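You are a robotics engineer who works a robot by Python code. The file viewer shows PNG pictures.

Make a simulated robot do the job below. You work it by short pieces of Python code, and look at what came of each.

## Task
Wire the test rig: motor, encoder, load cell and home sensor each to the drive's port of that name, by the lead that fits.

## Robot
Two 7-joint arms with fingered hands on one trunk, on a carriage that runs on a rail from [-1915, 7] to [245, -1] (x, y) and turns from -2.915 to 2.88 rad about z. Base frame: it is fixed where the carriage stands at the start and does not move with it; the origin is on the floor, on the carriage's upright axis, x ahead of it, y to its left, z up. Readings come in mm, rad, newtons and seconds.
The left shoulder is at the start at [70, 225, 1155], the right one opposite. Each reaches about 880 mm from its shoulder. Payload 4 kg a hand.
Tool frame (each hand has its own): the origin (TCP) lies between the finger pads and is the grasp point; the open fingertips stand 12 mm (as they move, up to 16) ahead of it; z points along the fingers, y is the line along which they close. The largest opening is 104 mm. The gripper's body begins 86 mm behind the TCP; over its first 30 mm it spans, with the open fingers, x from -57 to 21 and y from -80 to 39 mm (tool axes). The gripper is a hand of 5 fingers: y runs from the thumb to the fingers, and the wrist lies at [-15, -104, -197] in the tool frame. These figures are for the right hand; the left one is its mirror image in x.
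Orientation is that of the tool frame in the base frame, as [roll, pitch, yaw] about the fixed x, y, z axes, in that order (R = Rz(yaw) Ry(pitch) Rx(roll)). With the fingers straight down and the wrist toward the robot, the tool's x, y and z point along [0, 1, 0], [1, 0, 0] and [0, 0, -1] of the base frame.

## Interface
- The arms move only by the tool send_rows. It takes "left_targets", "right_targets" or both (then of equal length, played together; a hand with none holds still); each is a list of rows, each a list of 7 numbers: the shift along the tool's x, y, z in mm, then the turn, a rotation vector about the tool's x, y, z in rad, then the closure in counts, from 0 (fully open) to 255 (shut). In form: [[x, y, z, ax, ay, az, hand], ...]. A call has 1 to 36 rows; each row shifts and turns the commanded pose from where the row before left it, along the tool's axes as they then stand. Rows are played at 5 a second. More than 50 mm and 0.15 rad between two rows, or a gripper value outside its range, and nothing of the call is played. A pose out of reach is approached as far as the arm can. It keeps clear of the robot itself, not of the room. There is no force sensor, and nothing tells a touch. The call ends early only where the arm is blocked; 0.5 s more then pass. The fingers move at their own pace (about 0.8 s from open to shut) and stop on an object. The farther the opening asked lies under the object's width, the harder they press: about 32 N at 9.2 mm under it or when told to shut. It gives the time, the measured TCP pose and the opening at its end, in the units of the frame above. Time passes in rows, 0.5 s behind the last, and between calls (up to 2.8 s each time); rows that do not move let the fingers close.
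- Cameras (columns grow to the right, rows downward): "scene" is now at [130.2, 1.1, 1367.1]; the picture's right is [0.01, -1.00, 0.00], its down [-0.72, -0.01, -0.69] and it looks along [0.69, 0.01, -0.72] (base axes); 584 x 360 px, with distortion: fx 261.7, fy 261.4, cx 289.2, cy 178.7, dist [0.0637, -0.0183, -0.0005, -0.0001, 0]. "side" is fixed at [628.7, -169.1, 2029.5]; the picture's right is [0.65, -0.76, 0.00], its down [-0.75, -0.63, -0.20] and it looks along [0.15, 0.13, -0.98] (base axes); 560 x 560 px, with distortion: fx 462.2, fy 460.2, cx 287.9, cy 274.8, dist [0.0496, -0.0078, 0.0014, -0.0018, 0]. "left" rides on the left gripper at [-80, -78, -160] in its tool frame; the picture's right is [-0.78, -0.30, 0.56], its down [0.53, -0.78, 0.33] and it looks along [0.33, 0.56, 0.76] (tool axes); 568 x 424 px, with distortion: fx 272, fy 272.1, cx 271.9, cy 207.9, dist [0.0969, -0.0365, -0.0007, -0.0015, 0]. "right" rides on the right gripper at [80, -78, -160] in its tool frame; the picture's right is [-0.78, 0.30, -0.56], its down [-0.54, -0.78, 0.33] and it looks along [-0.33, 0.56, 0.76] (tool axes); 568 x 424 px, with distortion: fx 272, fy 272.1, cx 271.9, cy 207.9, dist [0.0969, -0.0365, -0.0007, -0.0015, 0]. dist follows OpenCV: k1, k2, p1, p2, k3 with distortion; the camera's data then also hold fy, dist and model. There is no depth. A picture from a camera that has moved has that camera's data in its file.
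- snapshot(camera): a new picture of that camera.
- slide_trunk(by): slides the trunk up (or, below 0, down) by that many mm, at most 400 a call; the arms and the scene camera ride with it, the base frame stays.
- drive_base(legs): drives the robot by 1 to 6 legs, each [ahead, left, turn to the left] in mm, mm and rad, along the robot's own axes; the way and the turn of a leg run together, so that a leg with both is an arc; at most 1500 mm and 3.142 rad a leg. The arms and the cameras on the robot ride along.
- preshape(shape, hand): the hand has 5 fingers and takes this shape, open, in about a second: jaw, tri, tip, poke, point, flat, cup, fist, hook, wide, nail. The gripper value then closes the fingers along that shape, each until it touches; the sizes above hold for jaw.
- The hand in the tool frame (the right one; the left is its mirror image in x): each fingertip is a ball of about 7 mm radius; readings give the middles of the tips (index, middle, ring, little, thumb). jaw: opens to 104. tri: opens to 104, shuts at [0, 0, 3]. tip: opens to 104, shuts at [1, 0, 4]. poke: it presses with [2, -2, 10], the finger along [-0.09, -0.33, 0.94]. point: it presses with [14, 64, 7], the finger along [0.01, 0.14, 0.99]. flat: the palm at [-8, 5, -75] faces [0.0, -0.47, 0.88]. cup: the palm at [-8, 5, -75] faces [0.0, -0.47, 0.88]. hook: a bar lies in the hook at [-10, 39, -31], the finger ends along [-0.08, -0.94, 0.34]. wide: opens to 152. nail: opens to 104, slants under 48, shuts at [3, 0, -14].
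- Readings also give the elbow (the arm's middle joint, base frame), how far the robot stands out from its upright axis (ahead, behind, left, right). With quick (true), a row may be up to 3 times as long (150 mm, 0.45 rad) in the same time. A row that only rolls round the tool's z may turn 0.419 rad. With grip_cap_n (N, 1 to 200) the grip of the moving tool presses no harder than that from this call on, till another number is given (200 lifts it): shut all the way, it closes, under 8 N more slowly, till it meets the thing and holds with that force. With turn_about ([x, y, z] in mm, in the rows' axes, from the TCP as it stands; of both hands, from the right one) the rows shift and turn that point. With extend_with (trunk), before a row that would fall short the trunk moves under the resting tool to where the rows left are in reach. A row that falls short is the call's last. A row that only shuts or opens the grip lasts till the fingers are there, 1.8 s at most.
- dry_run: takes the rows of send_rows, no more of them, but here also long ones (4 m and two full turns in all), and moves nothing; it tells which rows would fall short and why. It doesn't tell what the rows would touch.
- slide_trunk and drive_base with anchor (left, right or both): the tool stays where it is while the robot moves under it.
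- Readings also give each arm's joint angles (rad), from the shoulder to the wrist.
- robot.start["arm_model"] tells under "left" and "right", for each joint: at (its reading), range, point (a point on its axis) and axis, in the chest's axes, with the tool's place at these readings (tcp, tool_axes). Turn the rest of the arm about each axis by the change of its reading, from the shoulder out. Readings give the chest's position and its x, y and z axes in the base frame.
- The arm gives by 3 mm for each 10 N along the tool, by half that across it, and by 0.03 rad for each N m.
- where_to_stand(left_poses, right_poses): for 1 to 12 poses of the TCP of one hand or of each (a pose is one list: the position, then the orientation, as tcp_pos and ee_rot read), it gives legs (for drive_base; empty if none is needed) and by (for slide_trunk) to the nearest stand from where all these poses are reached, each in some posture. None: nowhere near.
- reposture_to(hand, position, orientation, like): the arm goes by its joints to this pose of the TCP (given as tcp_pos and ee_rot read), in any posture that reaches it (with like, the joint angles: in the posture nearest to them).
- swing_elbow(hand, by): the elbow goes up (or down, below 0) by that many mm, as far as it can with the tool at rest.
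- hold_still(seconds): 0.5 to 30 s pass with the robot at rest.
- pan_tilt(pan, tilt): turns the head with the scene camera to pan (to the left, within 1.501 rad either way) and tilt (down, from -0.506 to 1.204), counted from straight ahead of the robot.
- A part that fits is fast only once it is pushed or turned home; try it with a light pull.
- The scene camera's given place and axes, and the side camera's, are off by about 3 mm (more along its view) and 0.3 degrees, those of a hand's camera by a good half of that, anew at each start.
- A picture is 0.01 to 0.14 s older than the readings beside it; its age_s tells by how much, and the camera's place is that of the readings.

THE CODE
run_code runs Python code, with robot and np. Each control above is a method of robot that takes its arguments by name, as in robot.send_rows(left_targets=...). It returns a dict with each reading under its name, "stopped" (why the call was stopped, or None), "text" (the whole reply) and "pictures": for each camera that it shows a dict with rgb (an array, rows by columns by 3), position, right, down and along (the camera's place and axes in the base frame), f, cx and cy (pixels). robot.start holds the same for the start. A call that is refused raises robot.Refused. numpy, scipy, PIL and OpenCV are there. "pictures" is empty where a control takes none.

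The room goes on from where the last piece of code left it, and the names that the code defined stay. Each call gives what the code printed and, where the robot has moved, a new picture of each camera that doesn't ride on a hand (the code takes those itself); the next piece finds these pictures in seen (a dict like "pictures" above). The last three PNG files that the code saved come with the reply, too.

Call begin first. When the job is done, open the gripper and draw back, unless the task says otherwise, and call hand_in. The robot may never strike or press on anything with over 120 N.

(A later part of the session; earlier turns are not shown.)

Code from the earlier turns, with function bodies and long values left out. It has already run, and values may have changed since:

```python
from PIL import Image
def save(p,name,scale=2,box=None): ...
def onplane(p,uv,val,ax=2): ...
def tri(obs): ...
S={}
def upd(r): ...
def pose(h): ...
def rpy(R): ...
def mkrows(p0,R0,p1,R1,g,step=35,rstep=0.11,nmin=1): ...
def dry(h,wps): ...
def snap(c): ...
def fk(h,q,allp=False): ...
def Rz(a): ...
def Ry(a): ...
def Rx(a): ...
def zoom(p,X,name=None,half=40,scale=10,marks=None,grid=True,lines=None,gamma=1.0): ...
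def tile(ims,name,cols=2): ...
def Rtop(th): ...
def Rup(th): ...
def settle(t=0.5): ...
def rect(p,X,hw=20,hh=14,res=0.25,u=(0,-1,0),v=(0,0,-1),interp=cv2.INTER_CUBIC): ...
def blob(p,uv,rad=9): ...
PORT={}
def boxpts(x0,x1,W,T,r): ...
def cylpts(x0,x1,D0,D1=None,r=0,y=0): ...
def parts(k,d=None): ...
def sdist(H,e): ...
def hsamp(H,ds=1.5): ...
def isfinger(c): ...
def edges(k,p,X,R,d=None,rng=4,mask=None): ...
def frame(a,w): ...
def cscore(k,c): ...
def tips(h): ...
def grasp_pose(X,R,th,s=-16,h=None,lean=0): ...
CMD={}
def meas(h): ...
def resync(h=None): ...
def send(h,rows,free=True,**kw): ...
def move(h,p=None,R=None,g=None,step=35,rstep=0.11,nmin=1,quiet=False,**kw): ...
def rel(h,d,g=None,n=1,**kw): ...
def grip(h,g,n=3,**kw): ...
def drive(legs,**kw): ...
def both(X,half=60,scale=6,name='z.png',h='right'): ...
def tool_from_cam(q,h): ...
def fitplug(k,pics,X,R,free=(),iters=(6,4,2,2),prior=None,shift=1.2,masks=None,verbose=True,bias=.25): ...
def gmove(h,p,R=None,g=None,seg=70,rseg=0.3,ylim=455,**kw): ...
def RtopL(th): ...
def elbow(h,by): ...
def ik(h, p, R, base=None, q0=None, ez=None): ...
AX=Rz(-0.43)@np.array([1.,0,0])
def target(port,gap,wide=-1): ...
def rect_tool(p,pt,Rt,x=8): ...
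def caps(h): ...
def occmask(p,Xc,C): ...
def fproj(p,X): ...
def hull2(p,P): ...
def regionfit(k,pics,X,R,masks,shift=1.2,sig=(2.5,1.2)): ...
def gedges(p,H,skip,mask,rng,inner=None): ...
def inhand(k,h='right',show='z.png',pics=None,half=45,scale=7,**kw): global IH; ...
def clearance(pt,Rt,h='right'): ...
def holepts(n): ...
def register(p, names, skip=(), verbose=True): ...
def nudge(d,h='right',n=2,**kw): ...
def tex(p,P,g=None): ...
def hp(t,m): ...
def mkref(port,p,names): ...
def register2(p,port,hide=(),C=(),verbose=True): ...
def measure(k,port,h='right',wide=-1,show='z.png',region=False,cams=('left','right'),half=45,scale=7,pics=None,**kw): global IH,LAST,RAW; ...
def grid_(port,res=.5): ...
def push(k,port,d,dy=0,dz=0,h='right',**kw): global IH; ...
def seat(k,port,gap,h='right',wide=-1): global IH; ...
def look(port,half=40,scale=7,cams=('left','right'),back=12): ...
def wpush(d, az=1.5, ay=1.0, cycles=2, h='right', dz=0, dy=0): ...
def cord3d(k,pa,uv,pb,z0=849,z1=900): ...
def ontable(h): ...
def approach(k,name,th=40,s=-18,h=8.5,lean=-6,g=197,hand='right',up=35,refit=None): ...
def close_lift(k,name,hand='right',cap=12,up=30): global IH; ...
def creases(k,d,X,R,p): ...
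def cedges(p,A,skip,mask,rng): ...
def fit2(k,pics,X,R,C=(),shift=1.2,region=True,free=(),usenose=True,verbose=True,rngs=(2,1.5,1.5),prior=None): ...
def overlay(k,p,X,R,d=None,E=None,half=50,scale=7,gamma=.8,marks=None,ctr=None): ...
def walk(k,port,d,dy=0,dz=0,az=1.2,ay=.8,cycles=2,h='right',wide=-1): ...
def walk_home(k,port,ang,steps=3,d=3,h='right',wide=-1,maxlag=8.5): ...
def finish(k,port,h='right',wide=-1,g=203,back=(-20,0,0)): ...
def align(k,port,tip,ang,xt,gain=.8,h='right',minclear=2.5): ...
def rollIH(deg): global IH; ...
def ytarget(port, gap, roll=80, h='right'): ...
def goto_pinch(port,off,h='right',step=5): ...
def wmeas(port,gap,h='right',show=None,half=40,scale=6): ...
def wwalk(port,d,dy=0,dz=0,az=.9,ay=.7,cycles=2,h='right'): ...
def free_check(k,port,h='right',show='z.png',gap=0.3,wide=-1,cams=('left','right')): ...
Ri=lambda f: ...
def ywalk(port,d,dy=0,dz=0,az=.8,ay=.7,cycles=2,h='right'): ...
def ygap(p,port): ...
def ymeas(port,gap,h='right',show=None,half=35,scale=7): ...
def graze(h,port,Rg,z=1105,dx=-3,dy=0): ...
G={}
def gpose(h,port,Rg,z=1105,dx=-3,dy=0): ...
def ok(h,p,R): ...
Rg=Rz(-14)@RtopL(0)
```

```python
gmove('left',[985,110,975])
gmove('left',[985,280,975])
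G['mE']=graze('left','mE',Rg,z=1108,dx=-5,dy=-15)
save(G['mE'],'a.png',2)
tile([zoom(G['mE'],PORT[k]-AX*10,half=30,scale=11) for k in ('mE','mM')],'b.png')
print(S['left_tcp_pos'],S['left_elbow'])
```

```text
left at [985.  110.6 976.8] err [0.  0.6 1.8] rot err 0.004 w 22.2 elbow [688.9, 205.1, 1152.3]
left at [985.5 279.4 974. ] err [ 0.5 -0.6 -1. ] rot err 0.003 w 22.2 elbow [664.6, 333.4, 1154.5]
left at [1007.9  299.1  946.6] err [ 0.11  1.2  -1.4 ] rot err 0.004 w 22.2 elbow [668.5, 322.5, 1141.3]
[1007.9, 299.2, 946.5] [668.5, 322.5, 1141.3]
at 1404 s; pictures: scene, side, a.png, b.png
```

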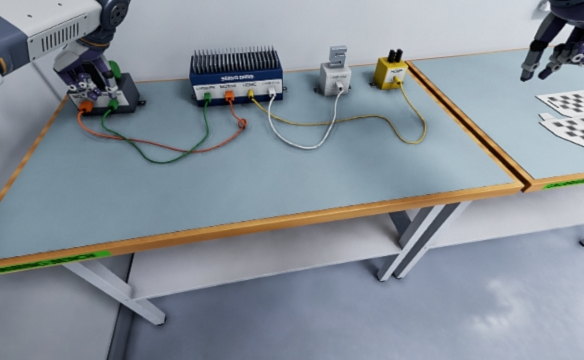

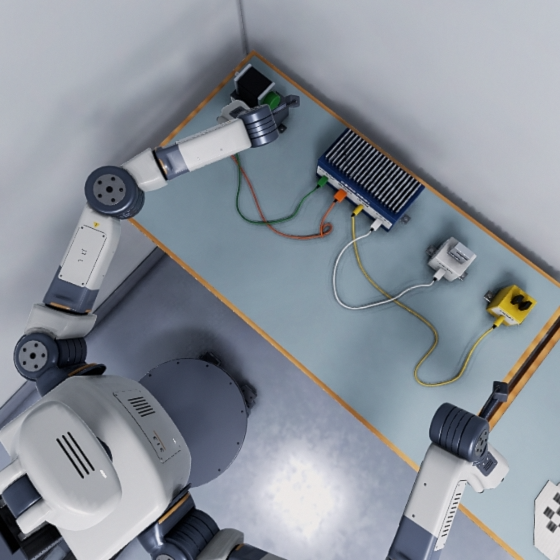

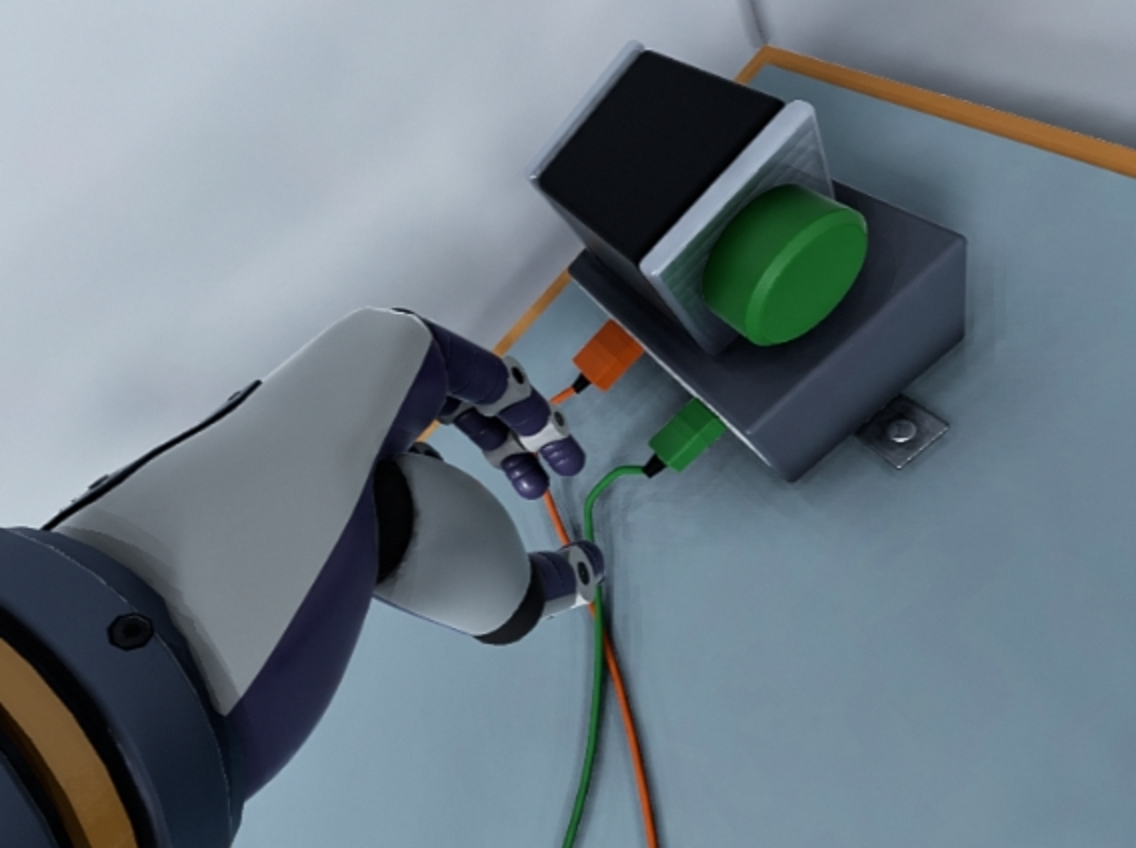

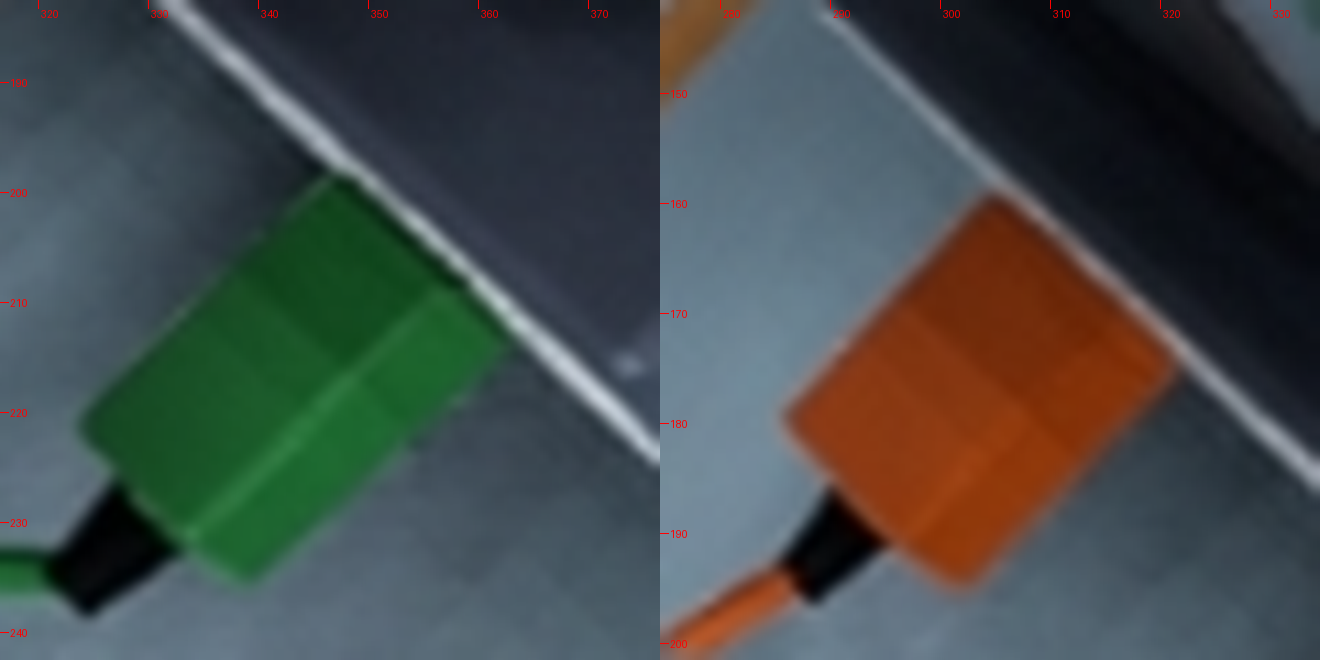

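```python
gmove('left',[960,260,1010])
gmove('left',[900,130,1080],Rz(-25)@RtopL(25),rseg=.2)
grip('left',0);grip('right',0)
print(S['left_tcp_pos'],S['left_elbow'],S['right_tcp_pos'],S['right_elbow'])
p=snap('left');save(p,'a.png',2)
```

```text
left at [ 960.1  259.6 1010.2] err [ 0.1 -0.4  0.2] rot err 0.004 w 22.2 elbow [655.8, 339.9, 1172.0]
left at [ 900.5  129.6 1081.7] err [ 0.5 -0.4  1.7] rot err 0.004 w 22.2 elbow [632.5, 361.6, 1211.5]
left width 98.3 tips [-9.0, 56.5, 3.5] [9.0, 59.1, 4.1] [0.1, -58.3, 1.4]
right width 97.4 tips [-1.0, 57.5, 1.8] [-8.0, -2.9, -47.6] [-0.1, -59.7, 1.9]
[900.8, 129.7, 1081.4] [632.5, 361.6, 1211.5] [742.6, -539.4, 1058.9] [422.6, -515.3, 1215.2]
at 1420 s; pictures: scene, side, a.png
```

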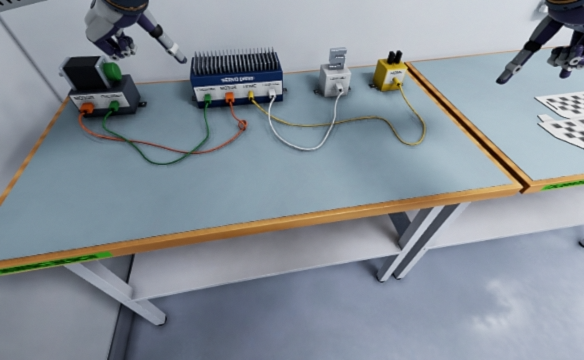

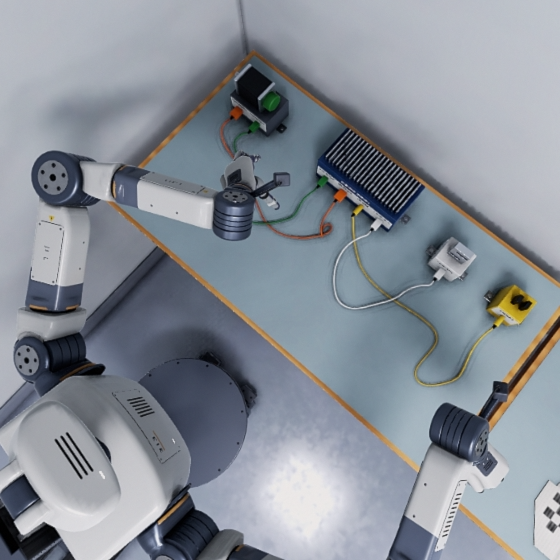

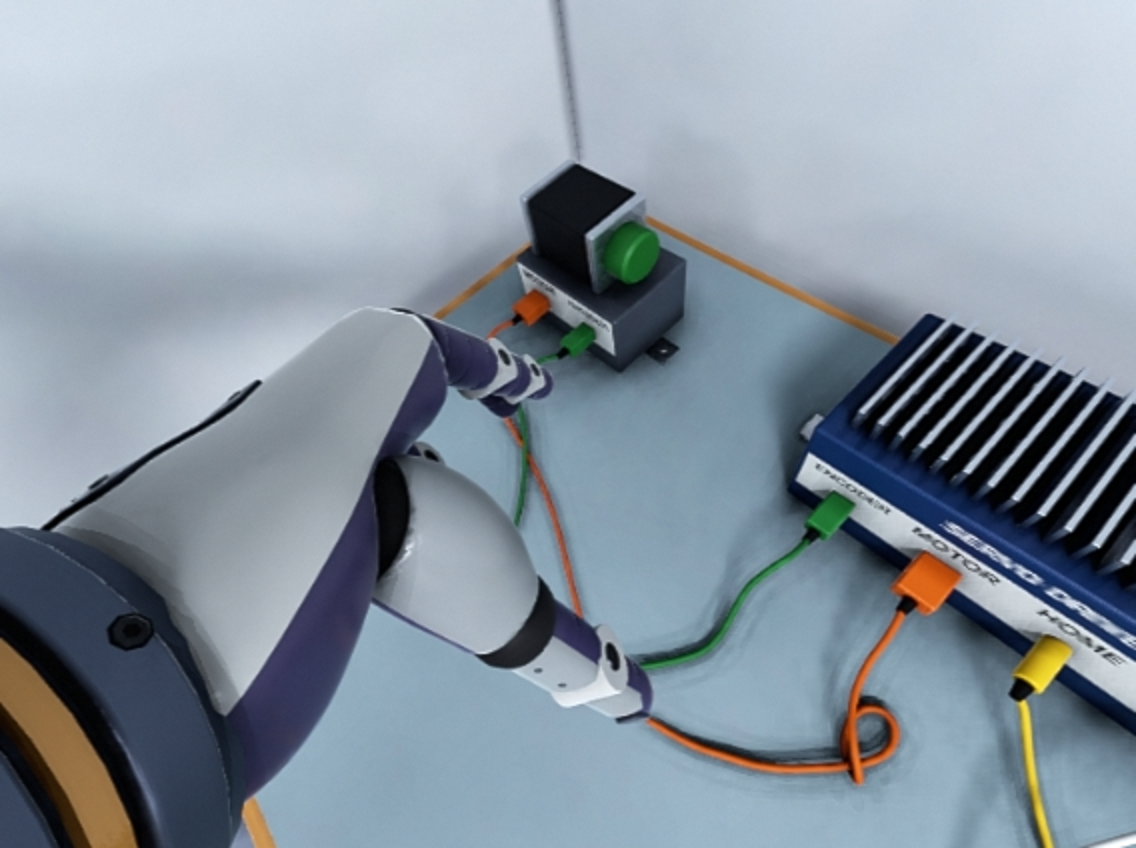

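```python
hd=S['robot x, y, heading'][2];d=-245
drive([[d*np.cos(hd),-d*np.sin(hd),0]])
upd(robot.hold_still(seconds=5))
print(S['stopped'],S['left_tcp_pos'],S['left_elbow'],S['right_tcp_pos'],S['right_elbow'],S['left_width'],S['right_width'])
p=snap('side');q=robot.start['pictures']['side']
box=(180,30,560,420)
ims=[Image.fromarray(x['rgb']).crop(box).resize((950,975),Image.BICUBIC) for x in (q,p)]
tile(ims,'a.png')
```

```text
[4.3, -1.9, -0.19] [655.0, 2125.0, 500.0, 546.0]
None [660.3, 126.9, 1082.2] [392.1, 362.4, 1211.2] [500.0, -541.9, 1058.6] [178.9, -515.3, 1213.6] 98.3 97.4
at 1431 s; pictures: scene, side, a.png
```

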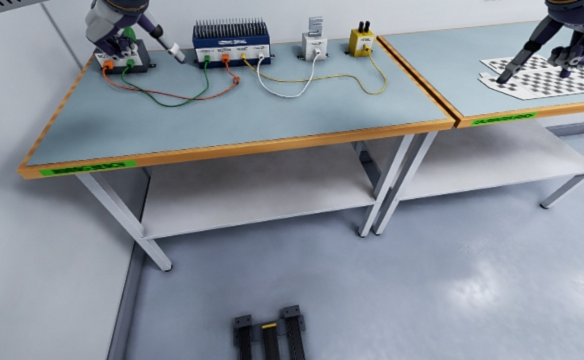

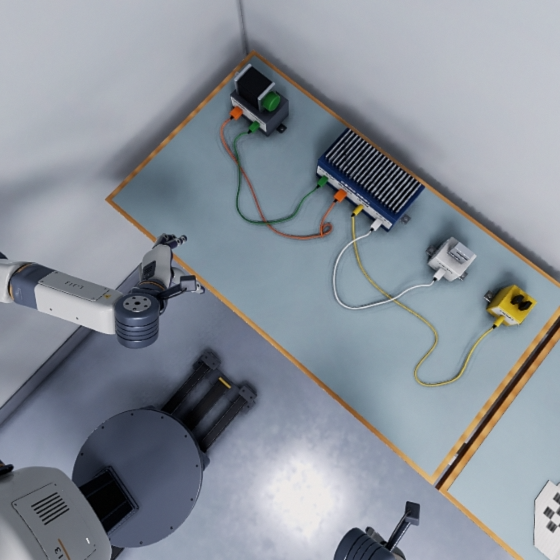

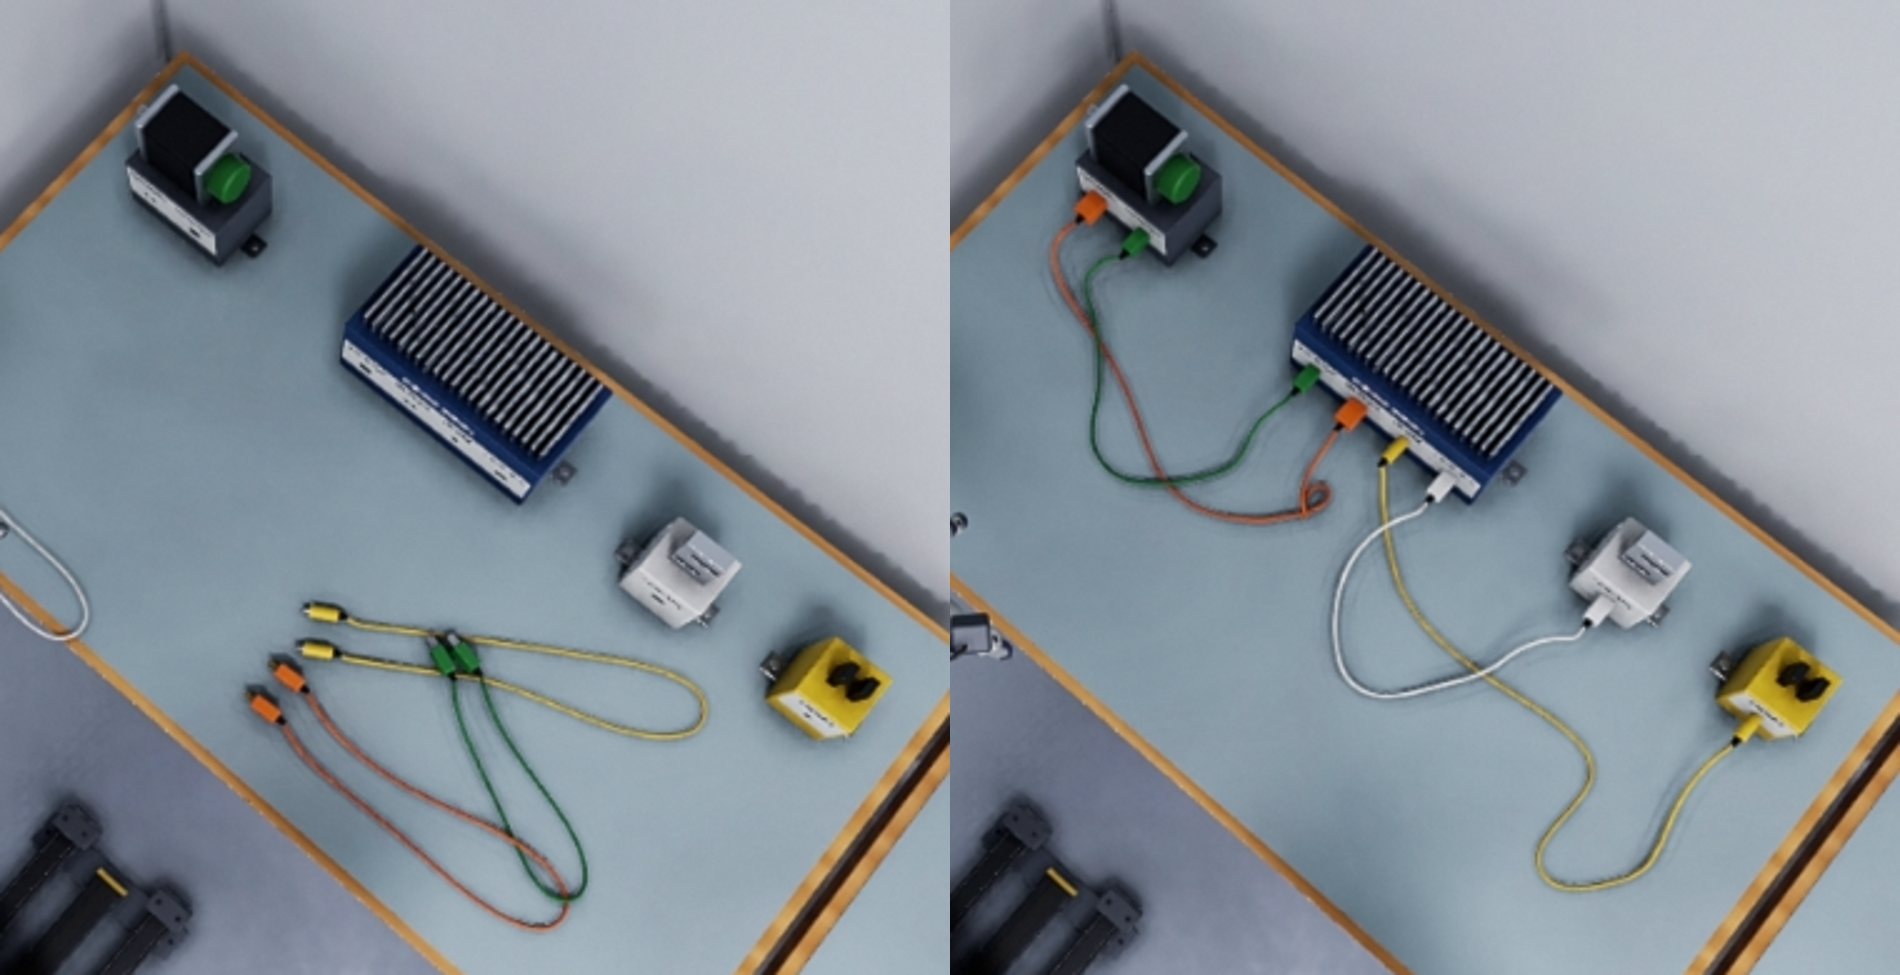

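Request:
hand_in()

```text
Handed in.
```

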